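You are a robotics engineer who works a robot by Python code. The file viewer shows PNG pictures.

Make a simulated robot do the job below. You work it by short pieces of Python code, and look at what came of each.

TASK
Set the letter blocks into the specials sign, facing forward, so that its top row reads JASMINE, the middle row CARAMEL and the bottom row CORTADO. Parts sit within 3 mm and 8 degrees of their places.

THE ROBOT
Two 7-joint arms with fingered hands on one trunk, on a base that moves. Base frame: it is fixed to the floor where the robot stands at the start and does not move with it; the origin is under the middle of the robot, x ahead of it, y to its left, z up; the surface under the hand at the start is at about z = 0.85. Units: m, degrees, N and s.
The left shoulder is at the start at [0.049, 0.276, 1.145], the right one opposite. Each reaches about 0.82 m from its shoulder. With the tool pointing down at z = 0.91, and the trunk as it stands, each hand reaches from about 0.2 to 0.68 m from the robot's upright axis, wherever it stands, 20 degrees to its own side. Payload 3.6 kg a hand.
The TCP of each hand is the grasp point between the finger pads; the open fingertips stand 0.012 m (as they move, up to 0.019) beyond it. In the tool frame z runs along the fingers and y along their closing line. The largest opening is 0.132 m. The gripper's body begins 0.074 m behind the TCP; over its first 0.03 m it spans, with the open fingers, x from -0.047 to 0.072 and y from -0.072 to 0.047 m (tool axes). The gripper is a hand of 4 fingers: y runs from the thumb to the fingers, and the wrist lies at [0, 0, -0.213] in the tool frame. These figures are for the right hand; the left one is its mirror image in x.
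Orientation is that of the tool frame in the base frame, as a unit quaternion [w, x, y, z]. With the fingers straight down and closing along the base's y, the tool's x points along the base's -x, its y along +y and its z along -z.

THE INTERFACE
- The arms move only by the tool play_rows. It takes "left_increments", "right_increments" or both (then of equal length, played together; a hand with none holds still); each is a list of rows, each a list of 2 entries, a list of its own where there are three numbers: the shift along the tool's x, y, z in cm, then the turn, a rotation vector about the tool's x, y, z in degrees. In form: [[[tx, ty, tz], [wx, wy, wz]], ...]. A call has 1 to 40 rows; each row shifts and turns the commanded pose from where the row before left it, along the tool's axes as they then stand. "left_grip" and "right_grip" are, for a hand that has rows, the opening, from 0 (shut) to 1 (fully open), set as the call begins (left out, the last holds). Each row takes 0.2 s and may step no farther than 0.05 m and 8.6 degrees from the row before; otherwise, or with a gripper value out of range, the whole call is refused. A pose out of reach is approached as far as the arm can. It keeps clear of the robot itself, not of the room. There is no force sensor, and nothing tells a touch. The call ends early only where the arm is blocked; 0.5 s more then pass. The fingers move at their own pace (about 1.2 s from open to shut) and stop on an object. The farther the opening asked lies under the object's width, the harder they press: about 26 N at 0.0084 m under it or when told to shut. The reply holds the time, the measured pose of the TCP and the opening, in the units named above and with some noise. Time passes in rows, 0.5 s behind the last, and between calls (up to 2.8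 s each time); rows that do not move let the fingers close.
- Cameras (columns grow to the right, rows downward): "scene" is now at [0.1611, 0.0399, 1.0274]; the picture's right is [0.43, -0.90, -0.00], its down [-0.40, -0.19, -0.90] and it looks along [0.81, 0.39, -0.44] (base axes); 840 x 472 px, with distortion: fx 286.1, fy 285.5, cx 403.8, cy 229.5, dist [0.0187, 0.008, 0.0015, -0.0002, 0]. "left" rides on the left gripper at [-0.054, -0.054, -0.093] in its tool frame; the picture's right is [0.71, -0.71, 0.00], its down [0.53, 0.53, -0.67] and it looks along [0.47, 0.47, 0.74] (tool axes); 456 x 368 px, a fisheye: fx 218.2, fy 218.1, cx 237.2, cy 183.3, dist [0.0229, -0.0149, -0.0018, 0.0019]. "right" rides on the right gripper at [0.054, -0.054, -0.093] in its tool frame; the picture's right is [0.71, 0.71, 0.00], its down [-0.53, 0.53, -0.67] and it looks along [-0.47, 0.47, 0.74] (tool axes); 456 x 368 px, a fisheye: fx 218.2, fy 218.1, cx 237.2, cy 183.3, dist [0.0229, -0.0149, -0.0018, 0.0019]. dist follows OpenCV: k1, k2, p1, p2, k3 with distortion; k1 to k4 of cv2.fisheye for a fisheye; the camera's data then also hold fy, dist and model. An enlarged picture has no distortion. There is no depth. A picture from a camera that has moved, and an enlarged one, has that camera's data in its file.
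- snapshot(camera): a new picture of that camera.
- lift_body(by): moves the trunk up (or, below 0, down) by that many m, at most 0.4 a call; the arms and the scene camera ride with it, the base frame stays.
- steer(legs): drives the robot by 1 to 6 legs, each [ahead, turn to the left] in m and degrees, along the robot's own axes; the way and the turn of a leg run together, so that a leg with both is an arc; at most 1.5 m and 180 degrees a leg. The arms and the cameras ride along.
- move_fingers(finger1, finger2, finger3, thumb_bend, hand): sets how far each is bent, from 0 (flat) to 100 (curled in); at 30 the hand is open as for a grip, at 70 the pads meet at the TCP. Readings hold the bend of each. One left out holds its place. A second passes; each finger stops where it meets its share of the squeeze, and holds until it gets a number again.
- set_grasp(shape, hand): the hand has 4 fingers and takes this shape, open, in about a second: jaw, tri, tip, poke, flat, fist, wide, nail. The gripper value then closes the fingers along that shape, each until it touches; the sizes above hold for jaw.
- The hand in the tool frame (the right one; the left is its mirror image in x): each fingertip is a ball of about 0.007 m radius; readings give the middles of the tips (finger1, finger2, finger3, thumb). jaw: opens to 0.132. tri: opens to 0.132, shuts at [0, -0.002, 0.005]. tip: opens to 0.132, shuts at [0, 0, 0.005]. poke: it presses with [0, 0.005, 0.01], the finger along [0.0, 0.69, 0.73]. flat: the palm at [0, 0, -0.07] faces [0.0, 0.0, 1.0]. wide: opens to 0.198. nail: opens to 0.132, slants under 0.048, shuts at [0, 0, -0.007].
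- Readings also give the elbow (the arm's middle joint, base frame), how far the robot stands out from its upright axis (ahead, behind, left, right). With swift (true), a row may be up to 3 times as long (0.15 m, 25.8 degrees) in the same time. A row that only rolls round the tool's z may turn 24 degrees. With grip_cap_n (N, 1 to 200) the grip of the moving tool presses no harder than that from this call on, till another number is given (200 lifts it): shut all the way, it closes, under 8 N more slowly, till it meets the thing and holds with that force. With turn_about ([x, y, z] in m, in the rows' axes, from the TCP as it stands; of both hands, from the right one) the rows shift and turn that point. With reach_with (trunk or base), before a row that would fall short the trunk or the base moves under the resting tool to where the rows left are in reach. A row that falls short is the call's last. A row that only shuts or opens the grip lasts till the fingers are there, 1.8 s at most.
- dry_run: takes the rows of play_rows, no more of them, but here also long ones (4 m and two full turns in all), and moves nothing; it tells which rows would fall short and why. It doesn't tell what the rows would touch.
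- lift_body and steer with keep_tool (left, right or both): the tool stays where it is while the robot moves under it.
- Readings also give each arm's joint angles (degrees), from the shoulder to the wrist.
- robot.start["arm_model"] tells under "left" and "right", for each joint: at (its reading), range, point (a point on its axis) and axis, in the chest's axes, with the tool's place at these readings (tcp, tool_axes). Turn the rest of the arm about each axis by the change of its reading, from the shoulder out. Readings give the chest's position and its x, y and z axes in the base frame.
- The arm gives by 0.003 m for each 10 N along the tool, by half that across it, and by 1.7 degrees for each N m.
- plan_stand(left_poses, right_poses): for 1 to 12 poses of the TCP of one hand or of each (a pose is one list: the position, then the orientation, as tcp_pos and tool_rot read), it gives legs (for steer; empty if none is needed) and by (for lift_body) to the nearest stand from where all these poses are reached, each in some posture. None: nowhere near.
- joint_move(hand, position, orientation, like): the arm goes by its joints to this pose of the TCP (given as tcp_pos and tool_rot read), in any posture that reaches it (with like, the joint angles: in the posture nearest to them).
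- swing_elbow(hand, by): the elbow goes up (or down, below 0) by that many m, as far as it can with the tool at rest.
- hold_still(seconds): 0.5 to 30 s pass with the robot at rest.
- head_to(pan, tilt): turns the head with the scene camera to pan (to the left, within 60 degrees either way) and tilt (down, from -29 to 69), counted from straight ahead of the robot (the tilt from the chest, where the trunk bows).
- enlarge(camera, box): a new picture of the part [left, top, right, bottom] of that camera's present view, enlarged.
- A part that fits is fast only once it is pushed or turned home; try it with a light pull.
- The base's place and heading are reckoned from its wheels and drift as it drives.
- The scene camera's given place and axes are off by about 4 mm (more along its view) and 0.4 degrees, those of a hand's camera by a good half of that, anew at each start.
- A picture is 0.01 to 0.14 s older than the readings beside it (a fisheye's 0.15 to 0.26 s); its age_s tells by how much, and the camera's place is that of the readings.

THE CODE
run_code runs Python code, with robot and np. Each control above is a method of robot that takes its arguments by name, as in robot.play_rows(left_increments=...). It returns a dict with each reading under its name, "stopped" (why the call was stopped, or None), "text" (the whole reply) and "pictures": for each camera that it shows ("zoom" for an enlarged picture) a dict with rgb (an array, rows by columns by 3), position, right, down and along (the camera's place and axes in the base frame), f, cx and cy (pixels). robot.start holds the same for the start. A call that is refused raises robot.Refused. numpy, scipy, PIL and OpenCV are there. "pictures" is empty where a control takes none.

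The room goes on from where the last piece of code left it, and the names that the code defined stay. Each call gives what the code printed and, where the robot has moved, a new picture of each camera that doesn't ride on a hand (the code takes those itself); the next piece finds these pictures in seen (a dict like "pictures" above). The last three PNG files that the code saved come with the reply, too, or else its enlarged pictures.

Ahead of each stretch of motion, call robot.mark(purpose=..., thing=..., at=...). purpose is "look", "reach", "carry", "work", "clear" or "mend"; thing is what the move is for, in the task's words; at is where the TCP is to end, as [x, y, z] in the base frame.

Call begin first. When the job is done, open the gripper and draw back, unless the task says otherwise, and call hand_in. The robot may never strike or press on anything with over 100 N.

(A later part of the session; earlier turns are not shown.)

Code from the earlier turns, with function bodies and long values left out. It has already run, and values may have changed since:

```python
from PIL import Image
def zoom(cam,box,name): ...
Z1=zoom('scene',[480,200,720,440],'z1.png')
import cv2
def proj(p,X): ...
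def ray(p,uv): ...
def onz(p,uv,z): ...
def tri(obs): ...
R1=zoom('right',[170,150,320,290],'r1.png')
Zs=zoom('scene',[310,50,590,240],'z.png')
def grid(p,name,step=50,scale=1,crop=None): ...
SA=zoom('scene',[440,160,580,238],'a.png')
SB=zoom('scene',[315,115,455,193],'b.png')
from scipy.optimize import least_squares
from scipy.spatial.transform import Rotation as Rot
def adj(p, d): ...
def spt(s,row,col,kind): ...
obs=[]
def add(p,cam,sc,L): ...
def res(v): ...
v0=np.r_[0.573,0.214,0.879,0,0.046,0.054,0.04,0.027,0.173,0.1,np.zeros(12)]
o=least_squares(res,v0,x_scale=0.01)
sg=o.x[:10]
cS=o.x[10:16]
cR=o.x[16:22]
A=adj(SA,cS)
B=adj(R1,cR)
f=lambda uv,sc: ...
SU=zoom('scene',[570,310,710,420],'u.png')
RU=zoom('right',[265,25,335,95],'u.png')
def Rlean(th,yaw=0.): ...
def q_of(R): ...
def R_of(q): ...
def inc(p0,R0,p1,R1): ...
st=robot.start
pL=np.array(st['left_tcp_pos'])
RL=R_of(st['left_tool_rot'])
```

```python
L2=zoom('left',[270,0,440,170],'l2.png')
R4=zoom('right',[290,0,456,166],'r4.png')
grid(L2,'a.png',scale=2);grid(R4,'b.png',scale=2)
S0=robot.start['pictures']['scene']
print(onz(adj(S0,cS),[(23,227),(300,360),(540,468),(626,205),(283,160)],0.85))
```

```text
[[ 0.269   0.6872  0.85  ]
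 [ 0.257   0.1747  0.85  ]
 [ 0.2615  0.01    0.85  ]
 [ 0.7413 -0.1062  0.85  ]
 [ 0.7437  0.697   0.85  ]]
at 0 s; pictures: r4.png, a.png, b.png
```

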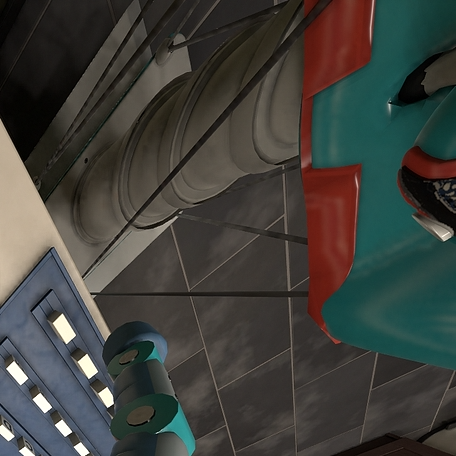

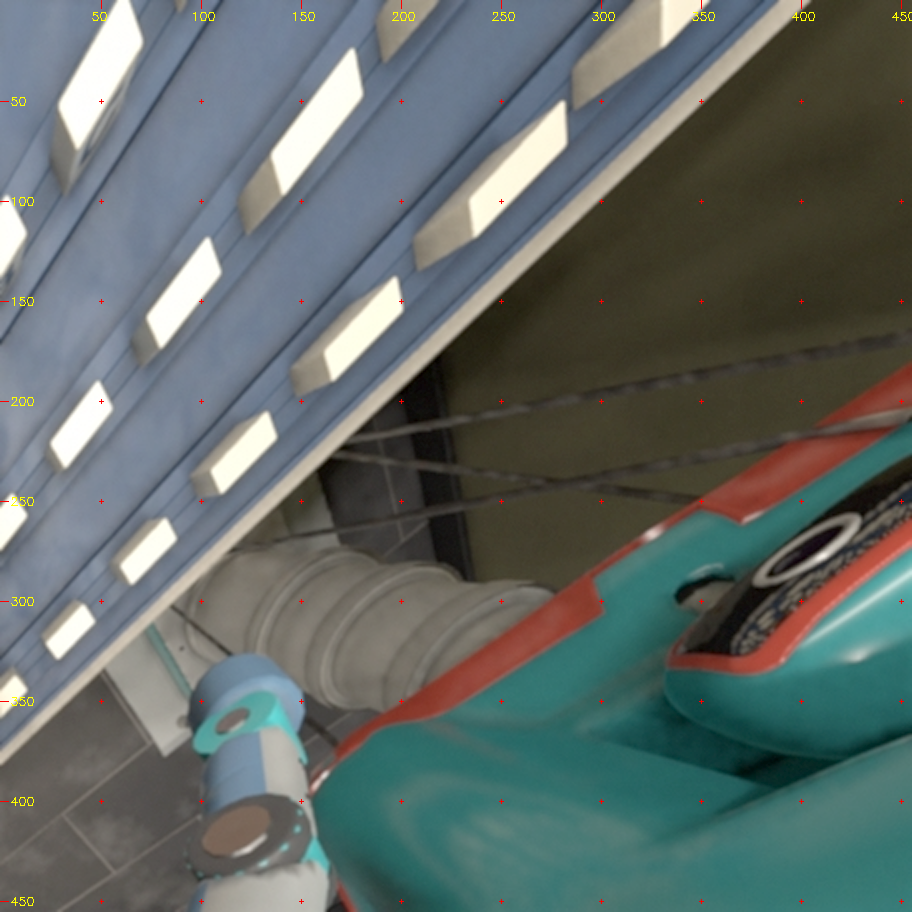

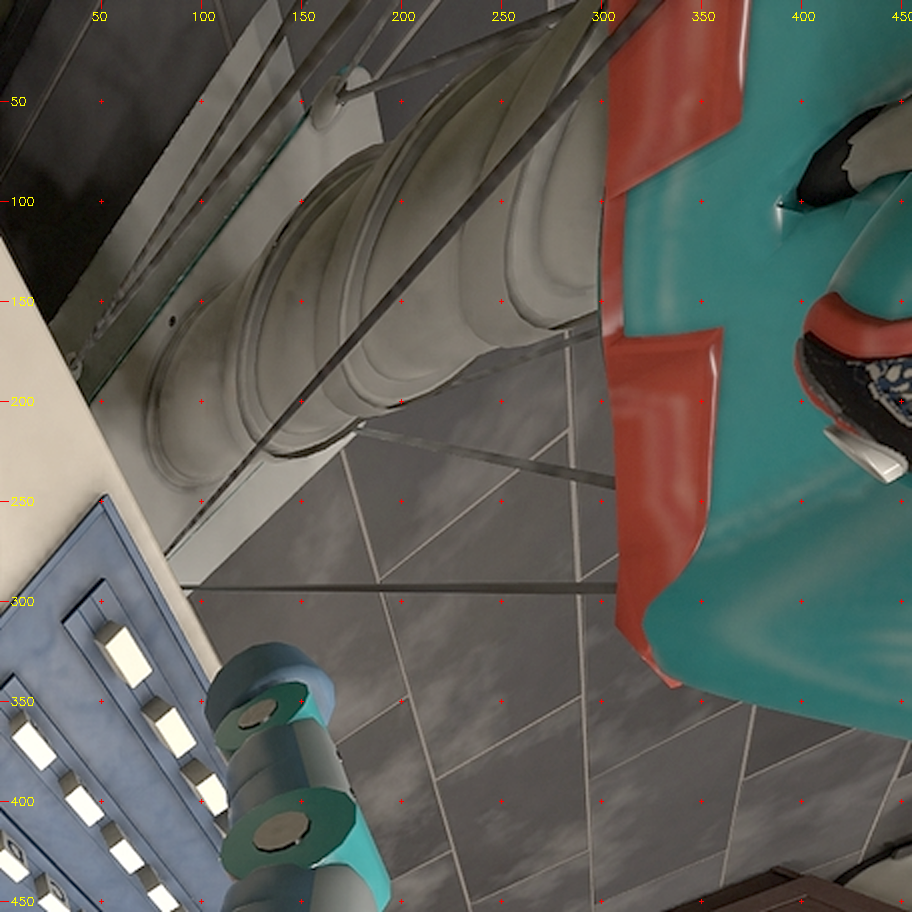

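```python
from scipy.ndimage import map_coordinates, gaussian_filter
ROWS=['NOOPRRSTU','EFGHIJLMM','AAAABCCDE']
def shot(cam,box):
    r=robot.enlarge(camera=cam,box=[int(round(b)) for b in box]);p=dict(r['pictures']['zoom']);p['cam']=cam
    p['g']=gaussian_filter(p['rgb'].astype(np.float32),(0.7,0.7,0))
    p['rd']={k:v for k,v in r.items() if k not in('pictures','text')}
    return p
F0=[shot('scene',b) for b in ([125,160,325,275],[240,165,440,290],[380,190,560,335],[480,210,700,410],[315,115,455,205],[430,125,570,235],[350,55,575,140])]
F0+=[shot('right',b) for b in ([175,150,250,255],[235,175,310,290],[210,40,325,155],[265,100,355,230])]
F0+=[shot('left',b) for b in ([130,20,240,130],[180,0,280,100],[240,0,350,80])]
print(list(F0[0]['rd'].keys()))
def Rz(a): c,s=np.cos(a),np.sin(a);return np.array([[c,-s,0],[s,c,0],[0,0,1.]])
# box edges: (axis, s1, s2)
EDG=[(a,s1,s2) for a in range(3) for s1 in(-1,1) for s2 in(-1,1)]
def block_samples(c,R,dim,rad,cam,n=7,interior=False):
    # returns local unit coords (n,3) of sample points on silhouette edges, axis, kind
    v=R.T@(cam-c);h=np.array(dim)/2;out=[]
    for a,s1,s2 in EDG:
        b,d=(a+1)%3,(a+2)%3
        f1=s1*v[b]>h[b];f2=s2*v[d]>h[d]
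        if f1!=f2 or (interior and f1 and f2):
            m=max(3,int(round(n*dim[a]/0.032)))
            for t in np.linspace(-0.8,0.8,m):
                u=np.zeros(3);u[a]=t;u[b]=s1;u[d]=s2;out.append((u,a,0 if f1!=f2 else 1))
    return out
def block_pts(c,R,dim,rad,cam,U,Ax,K):
    # rounded box: point on the silhouette of the edge's cylinder; c (n,3), R (n,3,3)
    h=np.array(dim)/2-rad;L=U*h;v=np.einsum('nji,nj->ni',R,cam-c)-L
    e=np.eye(3)[Ax];nn=np.cross(e,v);nn/=np.linalg.norm(nn,axis=1,keepdims=True)
    o=U*(1-e);nn*=np.sign((nn*o).sum(1))[:,None]
    nn=np.where((K==1)[:,None],o/np.sqrt(2),nn)
    return c+np.einsum('nij,nj->ni',R,L+rad*nn),np.einsum('nij,nj->ni',R,e),np.einsum('nij,nj->ni',R,nn)
def occluded(cam,X,boxes,shr=0.0006):
    oc=np.zeros(len(X),bool)
    for c,R,h in boxes:
        o=R.T@(cam-c);d=(X-cam)@R;d=np.where(np.abs(d)<1e-9,1e-9,d);hh=np.array(h)-shr
        t1=(-hh-o)/d;t2=(hh-o)/d
        tn=np.minimum(t1,t2).max(1);tf=np.maximum(t1,t2).min(1)
        oc|=(tn<tf)&(tn>0)&(tn<1-0.003/np.linalg.norm(d,axis=1))
    return oc
def find_edges(p,q,X,T,rng,thr=3.0,N=None):
    uv=proj(q,X);t=proj(q,X+T*0.0005)-uv;t/=np.linalg.norm(t,axis=1,keepdims=True);n=np.c_[-t[:,1],t[:,0]]
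    if N is not None:
        o=proj(q,X+N*0.0005)-uv;s=np.sign((o*n).sum(1));n*=np.where(s==0,1,s)[:,None]
    H,W=p['g'].shape[:2];ok=(uv[:,0]>rng+3)&(uv[:,0]<W-rng-4)&(uv[:,1]>rng+3)&(uv[:,1]<H-rng-4)&((X-q['position'])@q['along']>0.01)
    s=np.arange(-rng-1,rng+1.01,0.25);prof=0
    for k in(-2,-1,0,1,2):
        P=uv[:,None,:]+s[None,:,None]*n[:,None,:]+k*t[:,None,:]
        prof=prof+np.stack([map_coordinates(p['g'][...,ch],[P[...,1],P[...,0]],order=1,mode='nearest') for ch in range(3)],-1)/5
    g3=(prof[:,8:]-prof[:,:-8])/2;ss=s[4:-4];g=np.linalg.norm(g3,axis=2)/np.sqrt(3)
    gw=g*np.exp(-0.5*(ss/(rng*0.9))**2)
    i=gw.argmax(1);r=np.arange(len(X));ok&=(i>1)&(i<len(ss)-2)&(g[r,i]>thr)
    i=np.clip(i,2,len(ss)-3);a,b,c=g[r,i-2],g[r,i],g[r,i+2]
    den=a-2*b+c;ok&=den<-1e-6
    off=ss[i]+np.clip(0.5*0.5*(a-c)/np.where(den<-1e-6,den,-1),-0.5,0.5)
    return uv+off[:,None]*n,n,ok,g3[r,i].mean(1)
# sign: x0,y0,z0,yaw,pit,D,H,F,W,Hb,a(half length of slot),b(half width),slab
def sign_lines():
    # each sample: coefficients on (pit,D,H,F,W,Hb,a,b,slab) for x,y,z ; axis ; kind
    S=[]
    def mk(x,y,z,ax,kind):
        M=np.zeros((3,9))
        for k,dd in enumerate((x,y,z)):
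            for nme,val in dd.items(): M[k,'pit D H F W Hb a b slab'.split().index(nme)]+=val
        S.append((M,ax,kind))
    for r in range(3):
        for c in range(7):
            for s in(-1,1):
                for t in(-0.55,-0.2,0.2,0.55): mk({'D':r,'b':s},{'pit':3-c,'a':t},{'H':r},1,0)
                for t in(-0.25,0.25): mk({'D':r,'b':t},{'pit':3-c,'a':s},{'H':r},0,1)
        for t in np.linspace(-0.97,0.97,30):
            mk({'D':r+1,'F':-1},{'W':t},{'H':r},1,2)
            mk({'D':r,'F':-1},{'W':t},{'H':r,'slab':-1},1,3)
        for s in(-1,1):
            for t in np.linspace(0.12,0.88,6):
                mk({'D':r+t,'F':-1},{'W':s},{'H':r},0,4)
                if r>0: mk({'D':r,'F':-1},{'W':s},{'H':r-t},2,4)
    for s in(-1,1):
        for t in np.linspace(0.08,0.92,10): mk({'D':3,'F':-1},{'W':s},{'H':2,'Hb':t*0.5},2,4)
    for t in np.linspace(-0.95,0.95,12): mk({'D':3,'F':-1},{'W':t},{'H':2,'Hb':1},1,5)
    return np.array([s[0] for s in S]),np.array([s[1] for s in S]),np.array([s[2] for s in S])
SM,SAx,SK=sign_lines()
def sign_pts(s,idx=slice(None)):
    R=Rz(s[3]);return (SM[idx]@s[4:13])@R.T+s[:3],np.eye(3)[SAx[idx]]@R.T
def sign_boxes(s):
    R=Rz(s[3]);pit,D,H,F,W,Hb=s[4:10];B=[]
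    for r in range(3): B.append((s[:3]+R@[r*D-F+D/2,0,r*H-0.06],R,[D/2,W,0.06]))
    B.append((s[:3]+R@[3*D-F+0.004,0,2*H+Hb-0.1],R,[0.004,W,0.1]))
    return B
def slot(s,r,c): return s[:3]+Rz(s[3])@[r*s[5],(3-c)*s[4],r*s[6]]
SG=np.r_[sg,0.009,0.0042,0.014]
# tray: x0,y0 (centre block of middle row), z centre, yaw, pitch, row pitch ; dims t,w,h ; rad
TR=np.array([0.394,0.213,0.885,0,0.06,0.075]);DIM=np.array([0.014,0.032,0.038]);RAD=0.001
def tray_c(T,r,c): return T[:3]+Rz(T[3])@[(r-1)*T[5],(4-c)*T[4],0]
CAL={'scene':cS.copy(),'right':cR.copy(),'left':np.zeros(6)}
def overlay(p,q,pts,name,scale=2,extra=None):
    im=cv2.resize(p['rgb'],None,fx=scale,fy=scale,interpolation=cv2.INTER_CUBIC)
    for u in proj(q,pts):
        if np.all(np.abs(u)<5000): cv2.circle(im,tuple(int(round((v+0.5)*scale-0.5)) for v in u),1,(255,0,0),-1)
    if extra is not None:
        for u in extra: cv2.circle(im,tuple(int(round((v+0.5)*scale-0.5)) for v in u),1,(0,255,0),-1)
    if name: Image.fromarray(im).save(name)
    return im
def scene_samples(q,blocks,s):
    cam=q['position'];boxes=sign_boxes(s)+[(c,R,DIM/2) for c,R in blocks.values()]
    ids=[];U=[];Ax=[];K=[]
    for k,(c,R) in blocks.items():
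        for u,a,kk in block_samples(c,R,DIM,RAD,cam):
            ids.append(k);U.append(u);Ax.append(a);K.append(kk)
    U=np.array(U);Ax=np.array(Ax);K=np.array(K)
    X,T,N=block_pts(np.array([blocks[k][0] for k in ids]),np.array([blocks[k][1] for k in ids]),DIM,RAD,cam,U,Ax,K)
    vb=~occluded(cam,X,boxes,-0.0003)
    Xs,Ts=sign_pts(s);vs=~occluded(cam,Xs,sign_boxes(s),0.0003)&~occluded(cam,Xs,boxes[4:],-0.001)
    return ids,U,Ax,K,X,T,N,vb,Xs,Ts,vs
BL={(r,c):(tray_c(TR,r,c),Rz(TR[3])) for r in range(3) for c in range(9)}
for i,nm in((0,'a'),(9,'b'),(11,'c')):
    p=F0[i];q=adj(p,CAL[p['cam']]);o=scene_samples(q,BL,SG);overlay(p,q,np.r_[o[4][o[7]],o[8][o[10]]],nm+'.png',1.5)
```

```text
['stopped', '4.13 times; it has an f, cx and cy of its own']
at 0 s; pictures: a.png, b.png, c.png
```

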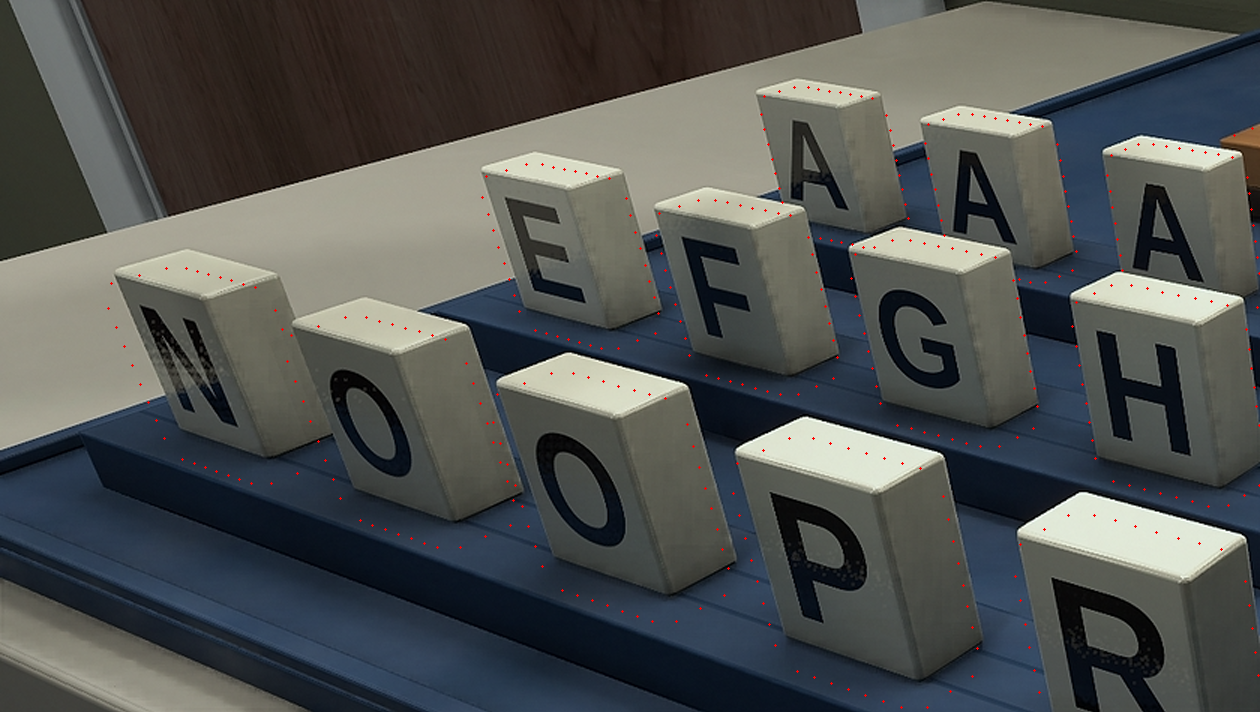

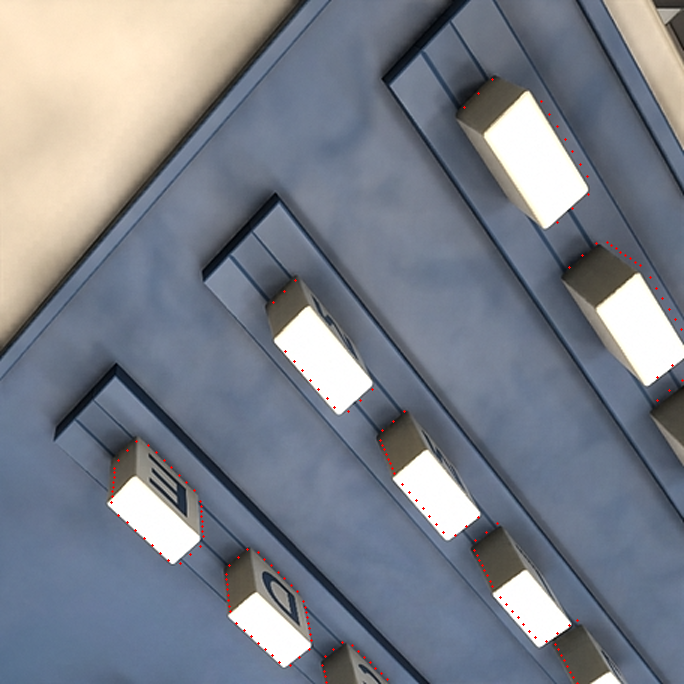

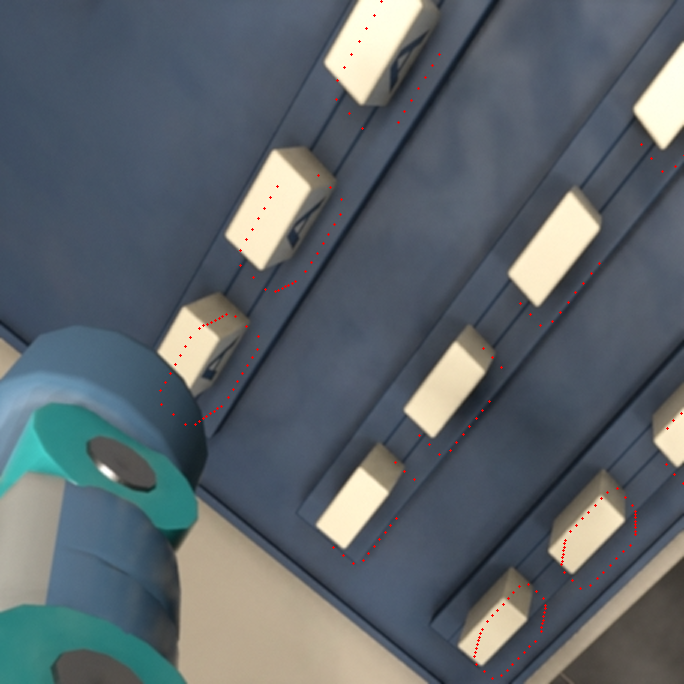

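```python
tob=[]
def addt(p,cam,sc,L):
    for a,uv in L: tob.append((p,cam,a,f(uv,sc)))
addt(F0[0],0,1.5,[((0,0),(197,273)),((0,1),(382,326)),((0,2),(594,384)),((0,3),(842,454)),((0,4),(1133,535)),((1,0),(553,171)),((1,1),(730,207)),((1,2),(930,251)),((1,3),(1159,298)),((2,0),(819,93)),((2,1),(986,122)),((2,2),(1174,153))])
addt(Z1,0,1,[((0,8),(500,276)),((0,7),(275,206)),((1,8),(456,144)),((2,8),(433,67)),((0,6),(100,163)),((1,7),(292,107)),((2,7),(301,46))])
addt(F0[9],1,1.5,[((0,8),(543,160)),((0,7),(642,330)),((1,8),(322,360)),((1,7),(437,490)),((1,6),(532,608)),((2,8),(154,519)),((2,7),(269,630))])
addt(F0[11],2,1.5,[((2,1),(266,209)),((1,0),(350,505)),((1,1),(441,388)),((1,2),(553,248)),((0,0),(489,632)),((0,1),(582,528))])
PS=np.array([.003,.003,.005,.005,.005,.005]);PH=np.array([.0016,.0016,.0025,.003,.003,.003])
def res(v):
    s=v[:10];cs=[v[10:16],v[16:22],v[22:28]];T=v[28:34];r=[]
    for p,c,a,uv in obs: r+=list((proj(adj(p,cs[c]),spt(s,*a))[0]-uv)/0.5)
    for p,c,a,uv in tob: r+=list((proj(adj(p,cs[c]),tray_c(T,*a)+[0,0,0.019])[0]-uv)/1.0)
    r+=list(cs[0]/PS)+list(cs[1]/PH)+list(cs[2]/PH)
    return np.array(r)
o=least_squares(res,np.r_[sg,cS,cR,np.zeros(6),TR],x_scale=0.01,loss='soft_l1');v=o.x
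print(v[:10],v[10:16],v[16:22],v[22:28],v[28:],sep='\n');print(o.fun[2*len(obs):].round(1))
```

```text
[ 0.5713  0.2088  0.8828 -0.0076  0.0457  0.0516  0.0398  0.0254  0.1707  0.0947]
[-0.0005 -0.0057 -0.0031 -0.0047  0.004   0.0007]
[-0.001  -0.0008  0.0076  0.003  -0.001   0.0018]
[ 0.0003  0.0009  0.0005 -0.0007  0.0017 -0.0013]
[ 0.399   0.2105  0.8877 -0.0105  0.0597  0.0725]
[ 0.6  0.2 -0.2 -0.7 -0.2  0.3 -0.7 -0.1  0.2  0.6  0.  -0.4  0.2  0.5  0.2 -0.6 -0.6  0.2 -0.   0.1  0.5 -0.2 -0.6  0.2 -2.7 -1.1 -0.4  6.4  1.5
 -0.9  1.4 -0.6  1.4  0.8 -0.1  1.1  1.4 -1.9 -4.1  0.3  0.2  0.1  1.3 -0.3 -0.1  3.2 -0.1  0.3 -0.  -0.3  0.5 -0.8 -0.3  0.  -0.1  0.4  0.4 -0.2
 -1.7 -0.1  0.6 -2.1  1.   2.6 -0.2 -1.9 -0.6 -0.9  0.8  0.1 -0.6 -0.5  3.   1.  -0.3  0.6  0.2  0.6  0.2 -0.2  0.6 -0.4]
at 0 s; pictures: none, as the robot has not moved
```

```python
SG[:10]=v[:10];TR=v[28:34].copy();CAL={'scene':v[10:16].copy(),'right':v[16:22].copy(),'left':v[22:28].copy()}
DEV=np.zeros((27,3))  # dx,dy,yaw of each tray block
def blocks_of(T,dev,keys): return {k:(tray_c(T,*k)+[dev[k[0]*9+k[1],0],dev[k[0]*9+k[1],1],0],Rz(T[3]+dev[k[0]*9+k[1],2])) for k in keys}
KEYS=[(r,c) for r in range(3) for c in range(9)]
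def fit0(frames,rng,free_dev):
    global SG,TR,DIM,DEV,CAL,RAD
    BL=blocks_of(TR,DEV,KEYS);D=[]
    for p in frames:
        q=adj(p,CAL[p['cam']]);ids,U,Ax,K,X,T,N,vb,Xs,Ts,vs=scene_samples(q,BL,SG)
        e,n,ok,pol=find_edges(p,q,X,T,rng,4,N);ok&=vb&(pol<0)
        es,ns,oks,_=find_edges(p,q,Xs,Ts,min(rng,3),2.5);oks&=vs
        bi=np.array([k[0]*9+k[1] for k in ids])
        D.append((p,bi[ok],U[ok],Ax[ok],K[ok],e[ok],n[ok],np.where(oks)[0],es[oks],ns[oks]))
    cams=['scene','right','left']
    rr=np.arange(27)//9;cc=np.arange(27)%9
    def res(v,split=False):
        s=v[:13];T=v[13:19];dim=v[19:22];cal={c:v[22+6*i:28+6*i] for i,c in enumerate(cams)}
        dev=v[40:].reshape(27,3) if free_dev else DEV
        C=T[:3]+np.c_[(rr-1)*T[5],(4-cc)*T[4],np.zeros(27)]@Rz(T[3]).T+np.c_[dev[:,:2],np.zeros(27)]
        Rs=np.array([Rz(T[3]+a) for a in dev[:,2]]);r=[]
        for p,bi,U,Ax,K,e,n,si,es,ns in D:
            q=adj(p,cal[p['cam']])
            if len(bi):
                X,_,_=block_pts(C[bi],Rs[bi],dim,RAD,q['position'],U,Ax,K);r.append(((proj(q,X)-e)*n).sum(1)/0.5)
            else: r.append(np.zeros(0))
            r.append(((proj(q,sign_pts(s,si)[0])-es)*ns).sum(1)/0.5 if len(si) else np.zeros(0))
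        if split: return r
        r=np.concatenate(r);r=np.sign(r)*np.sqrt(np.log1p(r*r))
        return np.r_[r,cal['scene']/PS,cal['right']/PH,cal['left']/PH,(dev/[.0005,.0007,.02]).ravel()]
    v=np.r_[SG,TR,DIM,CAL['scene'],CAL['right'],CAL['left'],DEV.ravel() if free_dev else []]
    v=least_squares(res,v,x_scale=0.001,max_nfev=12,method='lm' if False else 'trf').x
    SG=v[:13];TR=v[13:19];DIM=v[19:22];CAL={c:v[22+6*i:28+6*i] for i,c in enumerate(cams)}
    if free_dev: DEV=v[40:].reshape(27,3)
    return [(len(a),round(float(np.median(np.abs(a))*0.5),2)) if len(a) else None for a in res(v,True)]
for rng,fd in((8,0),(6,0),(4,1),(3,1),(3,1)): out=fit0(F0,rng,fd)
print(out);print(SG,TR,DIM*1000,CAL,sep='\n');print((DEV*[1000,1000,57.3]).round(1).reshape(3,27))
for i in range(3):
    r=robot.snapshot(camera='left');print(r['pictures']['left']['position'],list(r.keys()))
```

```text
[(335, 0.09), (1, 0.26), (448, 0.09), (93, 0.31), (328, 0.11), (70, 0.32), (268, 0.16), (5, 0.46), (62, 0.3), (287, 0.16), (70, 0.19), (285, 0.23), None, (250, 0.21), (1, 0.2), (242, 0.16), (77, 0.06), (402, 0.16), (109, 0.1), None, (218, 0.09), (118, 0.15), (208, 0.09), None, (172, 0.08), None, (123, 0.07), None]
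[ 0.5725  0.2096  0.8823 -0.0094  0.046   0.0521  0.0401  0.0258  0.1722  0.0953  0.0095  0.0043  0.0135]
[ 0.3982  0.211   0.8899 -0.0094  0.06    0.0731]
[13.9663 31.8959 35.3481]
{'scene': array([-0.0004, -0.0053, -0.0054, -0.0045,  0.0033,  0.0009]), 'right': array([-0.0013, -0.0015,  0.0043,  0.0018, -0.0018,  0.0033]), 'left': array([ 0.0001,  0.0016,  0.0004, -0.0011,  0.0009, -0.0035])}
[[-0.   0.1  0.1  0.1  0.   0.3  0.  -0.1  0.2 -0.  -0.1  0.2 -0.  -0.1 -0.  -0.  -0.1  0.2 -0.  -0.   0.1 -0.   0.  -0.1 -0.   0.   0.1]
 [ 0.   0.1  0.4  0.   0.   0.1  0.  -0.   0.1  0.  -0.1  0.2  0.  -0.1  0.4 -0.  -0.   0.1  0.  -0.   0.1 -0.   0.1 -0.  -0.1  0.   0.1]
 [ 0.   0.1 -0.1  0.   0.1 -0.1 -0.  -0.  -0.  -0.  -0.1 -0.1 -0.  -0.   0.1  0.   0.   0.   0.   0.  -0.2  0.   0.1 -0.2  0.   0.1 -0.4]]
[0.4067 0.2867 1.2757] ['stopped', 'text', 'taken', 'pictures']
[0.4067 0.2867 1.2757] ['stopped', 'text', 'taken', 'pictures']
[0.4067 0.2867 1.2757] ['stopped', 'text', 'taken', 'pictures']
at 0 s; pictures: none, as the robot has not moved
```

```python
def Rtool(th,side=0.):
    # lean th toward the robot; side>0: wrist toward +y
    return Rz(SG[3])@Rot.from_euler('x',-side,degrees=True).as_matrix()@Rlean(th)
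def tcp_for(pinch,th,side=0.):
    R=Rtool(th,side);off=np.array([0,0.00078*th,0.0075])
    return np.array(pinch)-R@off,R
for c in (6,5,4):
  for th,side in((11,0),(11,9),(15,0),(15,9),(18,0),(20,0)):
    P,R=tcp_for(slot(SG,2,c)+[0,0,0.029+0.02],th,side)
    r=robot.dry_run(left_increments=[inc(pL,RL,P,R)]);print(c,th,side,r['text'].split('\n')[0][:170])
P,R=tcp_for(slot(SG,2,6)+[0,0,0.05],11,0)
print(robot.plan_stand(left_poses=[list(map(float,P))+q_of(R)])['text'])
print(onz(L2,[(82,378),(50,335)],0.12),onz(R4,[(25,160),(140,0),(180,212),(92,293)],0.12))
```

```text
6 11 0 left hand would fall short: row 1 (row 1: the arm is stretched; short by 0.019 m and 4.0 degrees; no clear posture reaches the last pose from here; it does with the base 
6 11 9 left hand would fall short: row 1 (row 1: the arm is stretched; short by 0.004 m and 1.0 degrees; the last pose is in reach with the trunk moved by 0.05 m; with reach_wit
6 15 0 every row is in reach
6 15 9 every row is in reach
6 18 0 every row is in reach
6 20 0 every row is in reach
5 11 0 every row is in reach
5 11 9 every row is in reach
5 15 0 every row is in reach
5 15 9 every row is in reach
5 18 0 every row is in reach
5 20 0 every row is in reach
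4 11 0 every row is in reach
4 11 9 every row is in reach
4 15 0 every row is in reach
4 15 9 every row is in reach
4 18 0 every row is in reach
4 20 0 every row is in reach
legs: [[-0.075, 0.0], [0.0, -60.0]]
by: 0.0
[[-0.2308  0.2215  0.12  ]
 [ 0.0489  0.229   0.12  ]] [[ 0.0865 -0.223   0.12  ]
 [-0.2352 -0.2096  0.12  ]
 [-0.2103  0.2157  0.12  ]
 [ 0.0901  0.2055  0.12  ]]
at 0 s; pictures: scene
```

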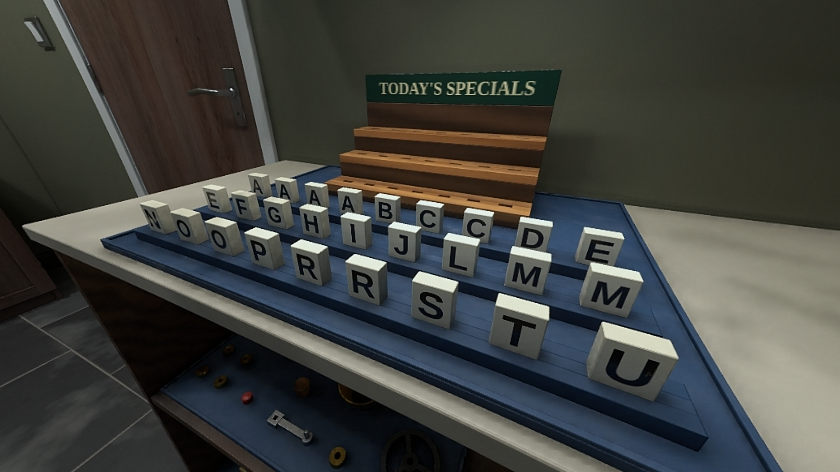

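```python
cJ=tray_c(TR,1,5);print(cJ)
robot.mark(purpose='reach',thing='letter block J',at=[float(cJ[0]),float(cJ[1]),0.90])
r=robot.move_fingers(finger1=3,finger2=56.5,finger3=3,thumb_bend=70,hand='left')
print(r['text'])
H1=shot('right',[385,285,456,368]);grid(H1,'a.png',scale=2)
pp=robot.snapshot(camera='left')['pictures']['left'];grid(pp,'b.png',scale=2)
```

```text
[0.3976 0.151  0.8899]
clock: 2.0
left_tcp_pos: [0.3514, 0.3398, 1.1833]
left_tool_rot: [-0.001, -0.001, 1.0, 0.0]
left_opening: 0.0833
left_shape: fingers
left_bend: [5.0, 56.0, 5.0, 70.0]
left_fingertips: [[-0.0975, 0.0002, -0.011], [-0.0008, 0.03, 0.0063], [0.097, -0.0005, -0.011], [-0.0003, -0.007, 0.0055]]
left_joint angles: [99.3, 85.7, -54.1, 108.2, -58.1, 115.4, -35.1]
left_elbow: [0.184, 0.5323, 1.2608]
right_tcp_pos: [0.4105, -0.0804, 1.1334]
right_tool_rot: [-0.001, 0.0, 1.0, 0.0]
right_opening: 0.1316
right_shape: jaw
right_bend: [30.0, 30.0, 30.0, 30.0]
right_fingertips: [[0.071, 0.0003, 0.0052], [-0.0003, 0.0718, 0.0048], [-0.0721, 0.0004, 0.0047], [-0.0004, -0.0734, 0.0054]]
right_joint angles: [98.9, 36.1, -49.4, 92.3, 103.9, -115.1, -7.7]
right_elbow: [0.3492, -0.335, 1.2197]
trunk travel left (down, up): [-0.4, 0.276]
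robot x, y, heading: [-0.0011, 0.0015, -0.3]
stands out: [0.491, 0.254, 0.599, 0.402]
chest position: [0.0091, -0.0004, 1.1228]
chest axes: [[0.9992, 0.0, -0.0388], [0.0, 1.0, -0.0001], [0.0388, 0.0001, 0.9992]]
head pan, tilt: [25.4, 26.0]
at 2 s; pictures: scene, a.png, b.png
```

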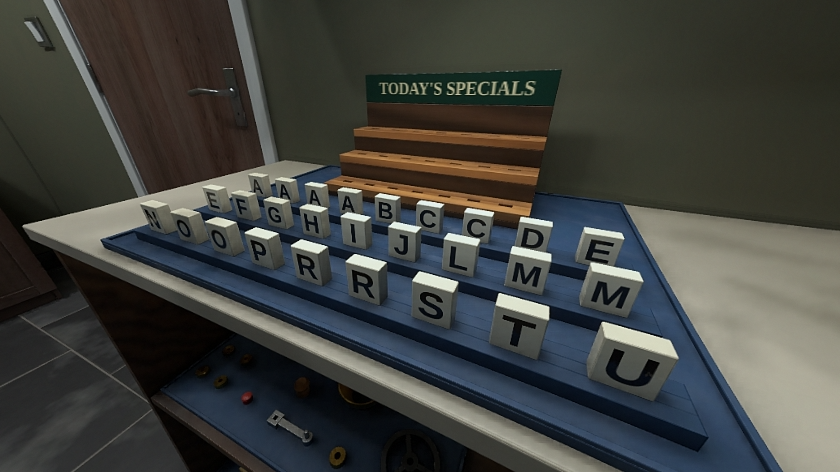

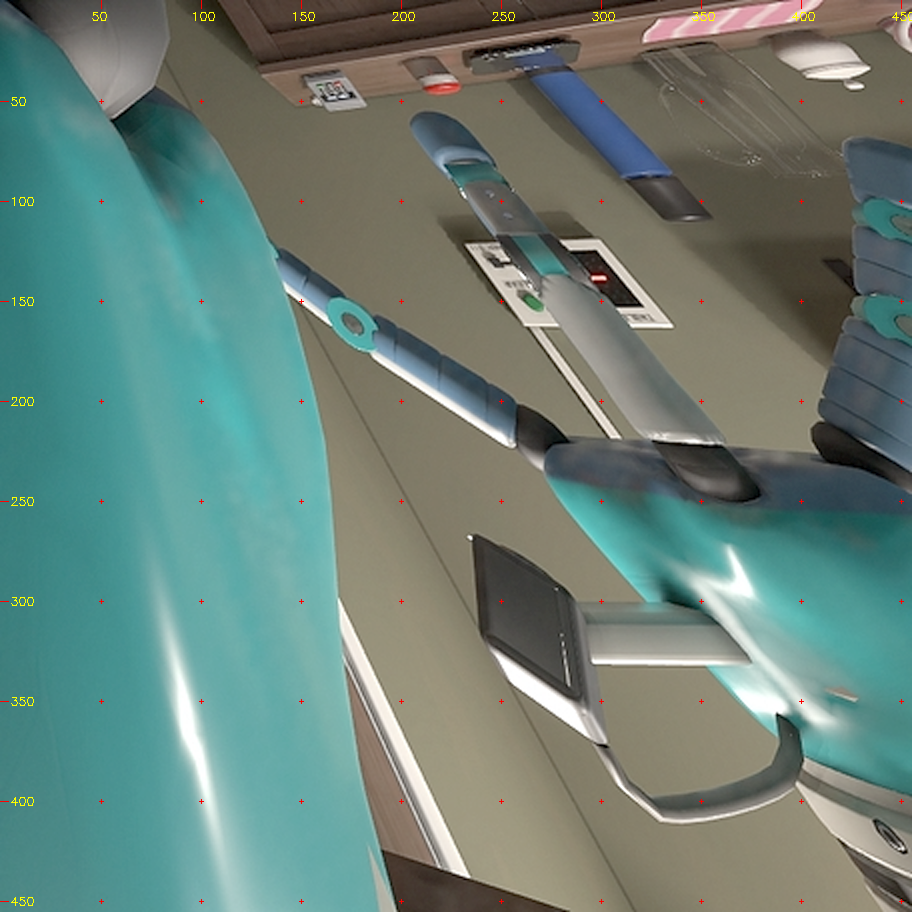

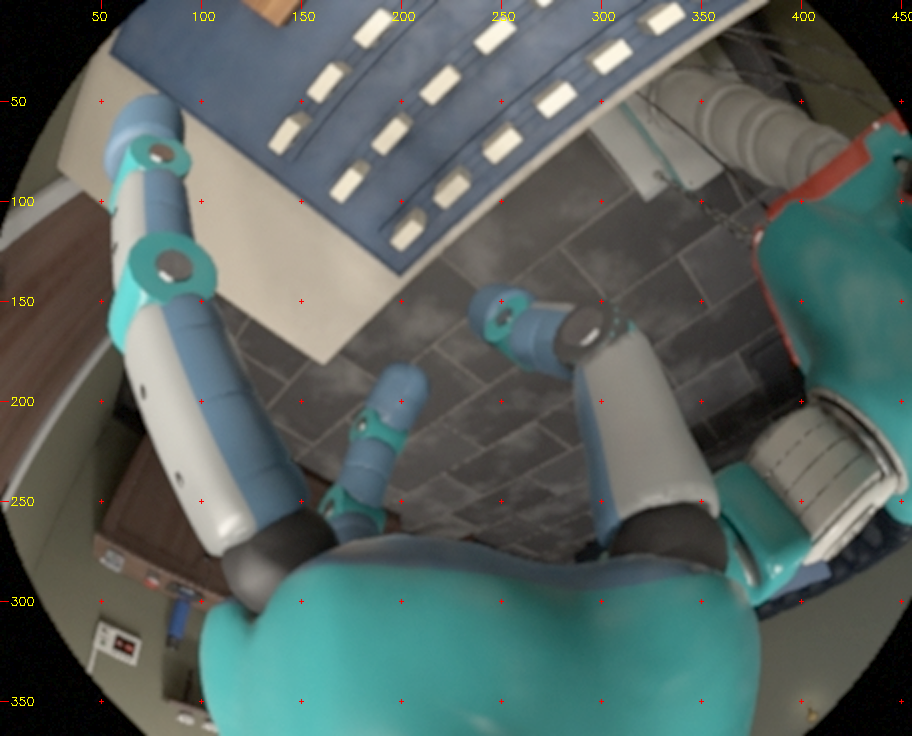

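```python
LAST=r
def toolcam(p,hand='left'):
    # camera dict expressed in the tool frame (nominal mount)
    q=dict(p);s=-1 if hand=='left' else 1
    q['position']=np.array([0.054*s,-0.054,-0.093])
    al=np.array([-0.4724*s,0.4724,0.7441]);ri=np.array([0.7071,0.7071*s,0]);q['along']=al;q['right']=ri;q['down']=np.cross(al,ri);return q
LF=shot('left',[150,130,370,300]);grid(LF,'a.png',scale=2.5)
print(LF['f'],LF['cx'],LF['cy'])
q=toolcam(LF);print(proj(q,r['left_fingertips'])*2.5)
```

```text
365.9 170.8 154.5
[[-529.462  -294.2549]
 [ 283.3684  424.8248]
 [ 827.1023  692.7688]
 [ 462.8558  289.215 ]]
at 2 s; pictures: a.png
```

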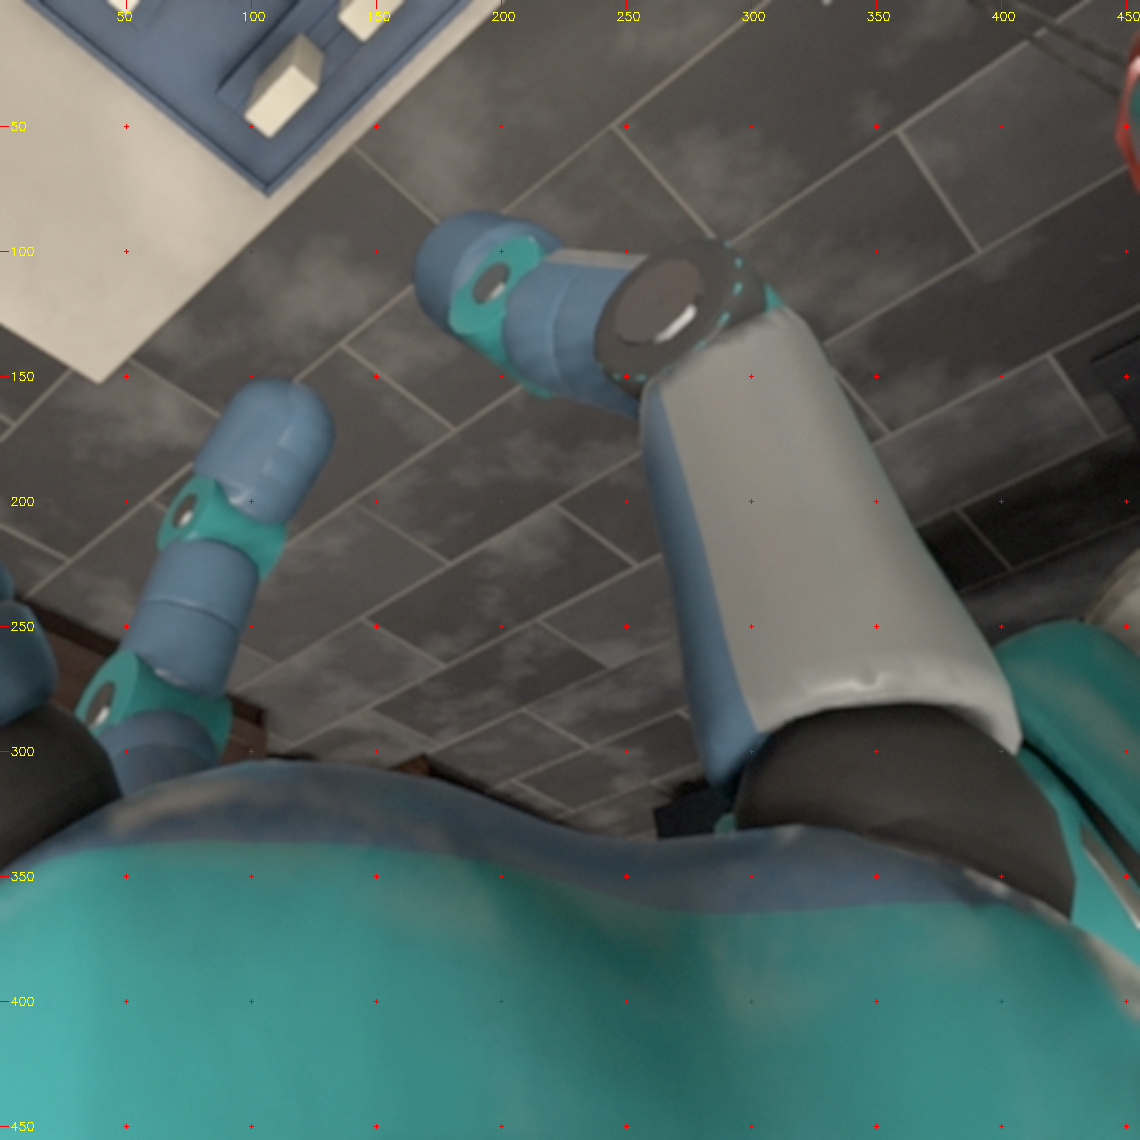

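```python
def onplane(q,uv,ax,val):
    d=ray(q,uv);t=(val-q['position'][ax])/d[:,ax];return q['position']+d*t[:,None]
for xo in(-0.0075,-0.0085):
    print('thumb DIP,PIP',onplane(q,f([(490,284),(660,301)],2.5),0,xo)*1000)
    print('f2 DIP,PIP',onplane(q,f([(184,514),(101,706)],2.5),0,xo)*1000)
print('tips',onplane(q,f([(478,274),(279,434)],2.5),0,0)*1000,'base',onplane(q,f([(880,810)],2.5),0,0)*1000)
# tip radius
for uv,rr,P in(((279,434),55,[0,0.03,0.0063]),((478,274),63,[0,-0.007,0.0055])): print(rr/2.5/q['f']*np.linalg.norm(np.array(P)-q['position']))
qq=toolcam(pp);print('f1 tip',onplane(qq,f([(143,135)],2),1,0)*1000,'DIP PIP',onplane(qq,f([(161,153),(174,265)],2),1,-0.008)*1000,'base',onplane(qq,f([(280,555)],2),1,0)*1000)
q0=toolcam(pp);print('open f1 DIP PIP',onplane(q0,f([(256,180),(238,270)],2),1,-0.008)*1000)
```

```text
thumb DIP,PIP [[ -7.5    -17.2015 -10.4059]
 [ -7.5    -35.2132 -30.7202]]
f2 DIP,PIP [[ -7.5     41.5796  -8.1678]
 [ -7.5     50.7425 -34.069 ]]
thumb DIP,PIP [[ -8.5    -17.9929 -12.1822]
 [ -8.5    -35.6172 -32.0596]]
f2 DIP,PIP [[ -8.5     39.5241  -9.9921]
 [ -8.5     48.49   -35.3364]]
tips [[ 0.     -9.4008  7.0295]
 [ 0.     32.3012  6.6951]] base [[  0.     -35.4415 -70.9411]]
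0.00846737693509561
0.008386262194463836
f1 tip [[-98.1912   0.     -12.5633]] DIP PIP [[-85.7127  -8.     -25.6196]
 [-67.4423  -8.     -46.0003]] base [[-35.6724   0.     -72.4541]]
open f1 DIP PIP [[-69.0421  -8.     -13.3699]
 [-59.4166  -8.     -38.7213]]
at 2 s; pictures: none, as the robot has not moved
```

```python
r=robot.move_fingers(finger2=52,thumb_bend=80,hand='left');LAST=r
print(r['left_bend'],r['left_fingertips'],r['left_tcp_pos'],r['right_tcp_pos'])
LF2=shot('left',[150,130,370,300]);grid(LF2,'a.png',scale=2.5)
```

```text
[5.0, 52.0, 5.0, 80.0] [[-0.0975, 0.0002, -0.011], [-0.0008, 0.0358, 0.0057], [0.097, -0.0005, -0.011], [0.0003, 0.0073, -0.005]] [0.3517, 0.3397, 1.1832] [0.4107, -0.0805, 1.1333]
at 3 s; pictures: scene, a.png
```

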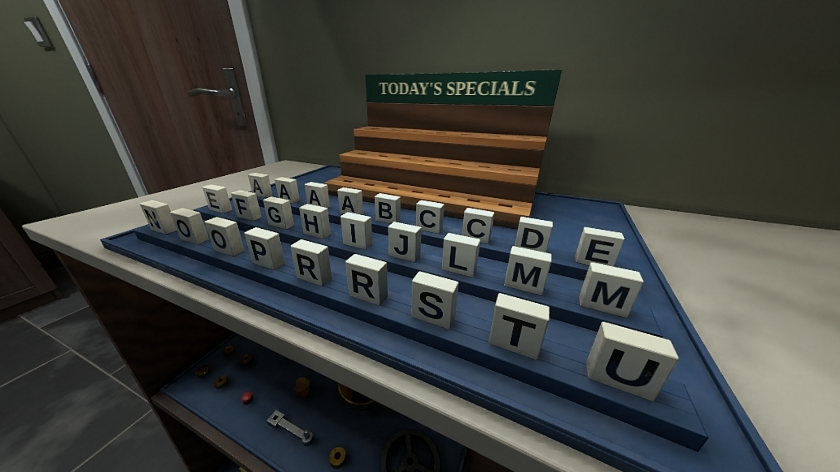

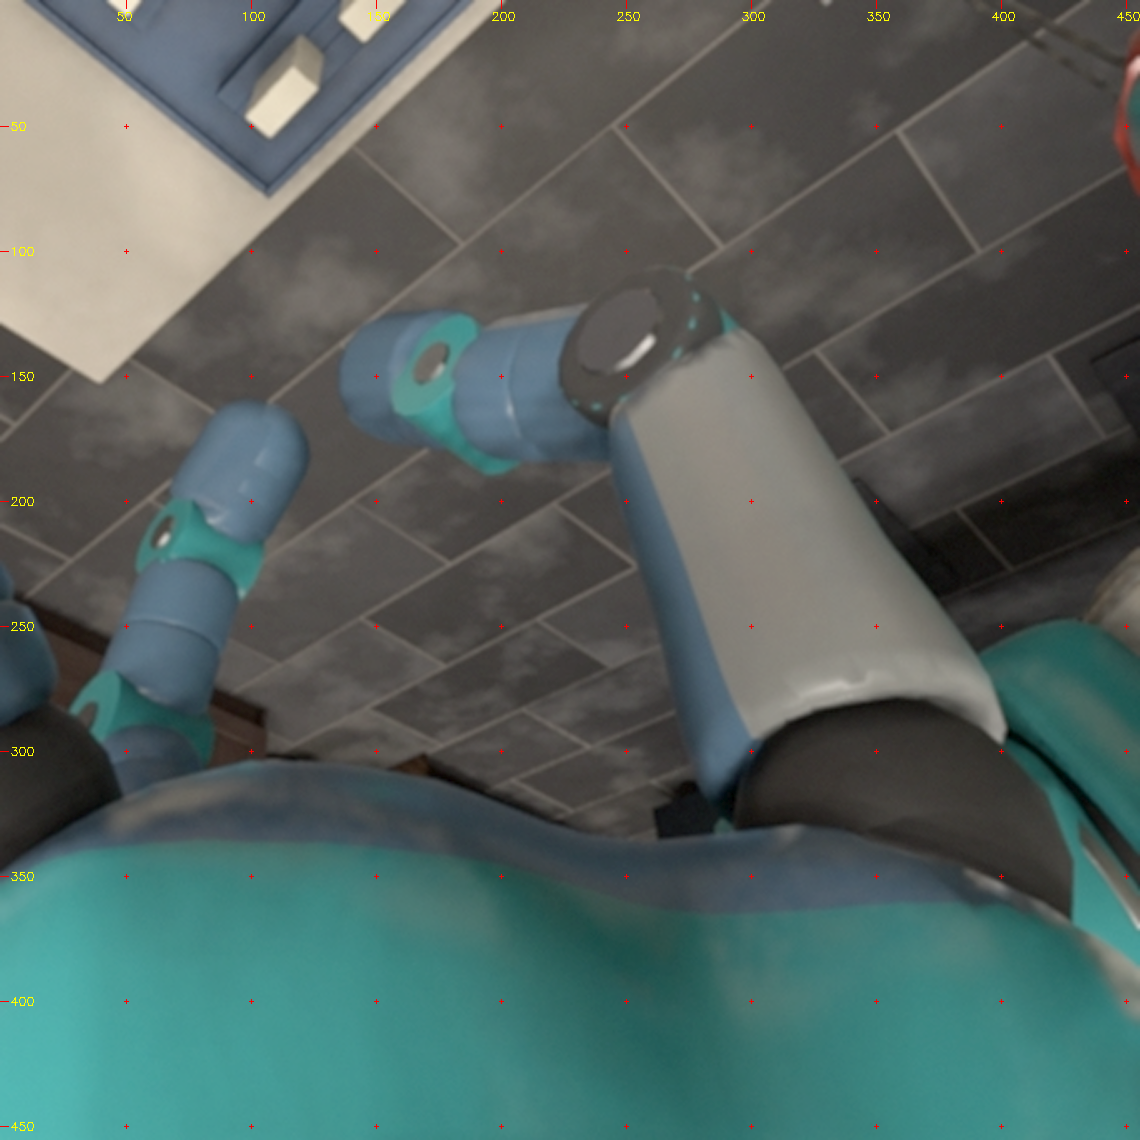

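```python
q=toolcam(LF2)
J={}
for xo in(-0.0075,):
    J['tD'],J['tP']=onplane(q,f([(432,364),(621,331)],2.5),0,xo);J['fD'],J['fP']=onplane(q,f([(162,533),(86,721)],2.5),0,xo)
J['tT']=np.array(r['left_fingertips'][3]);J['fT']=np.array(r['left_fingertips'][1]);J['fB']=np.array([0,0.036,-0.072]);J['tB']=np.array([0,-0.036,-0.072]);J['cam']=np.array([0,-0.054,-0.093]);J['side']=np.array([0,0,-0.011]);J['body']=np.array([0,0.047,-0.074])
print({k:(v*1000).round(1) for k,v in J.items()})
print('tips',onplane(q,f([(403,376),(254,456)],2.5),0,0)*1000)
for th in(20,23,26):
    R=Rlean(th);m=(J['tT']+J['fT'])/2
    print(th,{k:tuple(((R@(v-m))[[0,2]]*1000).round(1).tolist()) for k,v in J.items()})
```

```text
{'tD': array([ -7.5,  -8.2, -16.5]), 'tP': array([ -7.5, -31.1, -31.1]), 'fD': array([-7.5, 46.9, -8.5]), 'fP': array([ -7.5,  53.9, -34.9]), 'tT': array([ 0.3,  7.3, -5. ]), 'fT': array([-0.8, 35.8,  5.7]), 'fB': array([  0.,  36., -72.]), 'tB': array([  0., -36., -72.]), 'cam': array([  0., -54., -93.]), 'side': array([  0.,   0., -11.]), 'body': array([  0.,  47., -74.])}
tips [[ 0.      4.623  -2.1263]
 [ 0.     38.3962  6.1589]]
20 {'tD': (-33.7, 5.7), 'tP': (-60.2, 11.5), 'fD': (20.8, 17.0), 'fP': (18.3, 44.2), 'tT': (-15.2, 0.2), 'fT': (15.2, -0.2), 'fB': (-11.2, 72.9), 'tB': (-78.8, 48.3), 'cam': (-102.9, 61.9), 'side': (-24.1, 3.3), 'body': (-1.5, 78.6)}
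23 {'tD': (-33.9, 3.9), 'tP': (-60.7, 8.4), 'fD': (19.9, 18.1), 'fP': (16.0, 45.1), 'tT': (-15.2, -0.6), 'fT': (15.2, 0.6), 'fB': (-15.0, 72.2), 'tB': (-81.2, 44.1), 'cam': (-106.0, 56.4), 'side': (-24.3, 2.0), 'body': (-5.6, 78.4)}
26 {'tD': (-34.1, 2.1), 'tP': (-61.1, 5.2), 'fD': (18.9, 19.1), 'fP': (13.6, 45.9), 'tT': (-15.2, -1.4), 'fT': (15.2, 1.4), 'fB': (-18.7, 71.4), 'tB': (-83.4, 39.8), 'cam': (-108.8, 50.8), 'side': (-24.3, 0.8), 'body': (-9.7, 78.0)}
at 3 s; pictures: none, as the robot has not moved
```

```python
from scipy.spatial.transform import Slerp
CMD={'left':[np.array([0.352,0.340,1.183]),R_of([0,0,1,0])],'right':[np.array([0.4107,-0.081,1.1345]),R_of([0,0,1,0])]}
def rows_of(hand,poses):
    p,R=CMD[hand];out=[]
    for P,Q in poses: out.append(inc(p,R,P,Q));p,R=np.array(P,float),Q
    return out
def ease(n,a=0.3):
    t=(np.arange(n)+0.5)/n;v=np.minimum(1,np.minimum(t,1-t)/a);v=np.sin(v*np.pi/2);return np.cumsum(v)/v.sum()
def slerp(R0,R1,s): return R0@Rot.from_rotvec(Rot.from_matrix(R0.T@R1).as_rotvec()*s).as_matrix()
def bez(P,s):
    P=[np.array(p,float) for p in P]
    while len(P)>1: P=[a+(b-a)*s for a,b in zip(P,P[1:])]
    return P[0]
def lim(rows): return max(np.linalg.norm(r[0]) for r in rows),max(np.linalg.norm(r[1]) for r in rows)
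LOG=[]
def play(left=None,right=None,**kw):
    global LAST
    a={}
    if left: a['left_increments']=rows_of('left',left)
    if right: a['right_increments']=rows_of('right',right)
    r=robot.play_rows(**a,**kw);LAST=r
    for h,ps in(('left',left),('right',right)):
        if ps:
            CMD[h]=[np.array(ps[-1][0],float),ps[-1][1]]
            print(h,'t',r['clock'],'stopped',r['stopped'],'read-cmd mm',((np.array(r[h+'_tcp_pos'])-CMD[h][0])*1000).round(1),'deg',Rot.from_matrix(R_of(r[h+'_tool_rot'])@CMD[h][1].T).as_rotvec(degrees=True).round(2))
    LOG.append((CMD['left'][0].copy(),CMD['left'][1].copy(),{k:v for k,v in r.items() if k not in('pictures',)}))
    return r
TH=18;RT=Rtool(TH)
MID=np.array([0,0.0174,0.0018])   # pinch middle in the tool frame
top=TR[2]+DIM[2]/2
cC=tray_c(TR,2,5)
Ph=np.array([cC[0],cC[1],top+0.022])-RT@MID
RR=Rot.from_euler('x',31,degrees=True).as_matrix()@Rz(np.radians(45))@R_of([0,0,1,0])
Pr=np.array([0.59,-0.245,1.035])
n=15;S=ease(n)
left=[(bez([CMD['left'][0],[0.42,0.20,1.08],Ph],s),slerp(CMD['left'][1],RT,s)) for s in S]
right=[(bez([CMD['right'][0],[0.50,-0.24,1.12],Pr],s),slerp(CMD['right'][1],RR,s)) for s in S]
print(lim(rows_of('left',left)),lim(rows_of('right',right)),Ph)
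print('cam',Pr+RR@[0.054,-0.054,-0.093],RR@[-0.47,0.47,0.74])
print(robot.dry_run(left_increments=rows_of('left',left),right_increments=rows_of('right',right))['text'])
```

```text
(np.float64(2.983983259982631), np.float64(7.817932055286678)) (np.float64(2.6198332983455916), np.float64(4.607920879479099)) [0.4536 0.1505 0.9259]
cam [ 0.59   -0.3584  1.0754] [ 0.      0.9509 -0.292 ]
every row is in reach
left fingertips at the last pose, as now bent (base frame): [[0.449, 0.054, 0.937], [0.489, 0.15, 0.933], [0.451, 0.248, 0.937], [0.458, 0.151, 0.933]]
right fingertips at the last pose, as now bent (base frame): [[0.538, -0.286, 1.005], [0.538, -0.199, 1.058], [0.64, -0.199, 1.058], [0.641, -0.287, 1.005]]
at 3 s; pictures: scene
```

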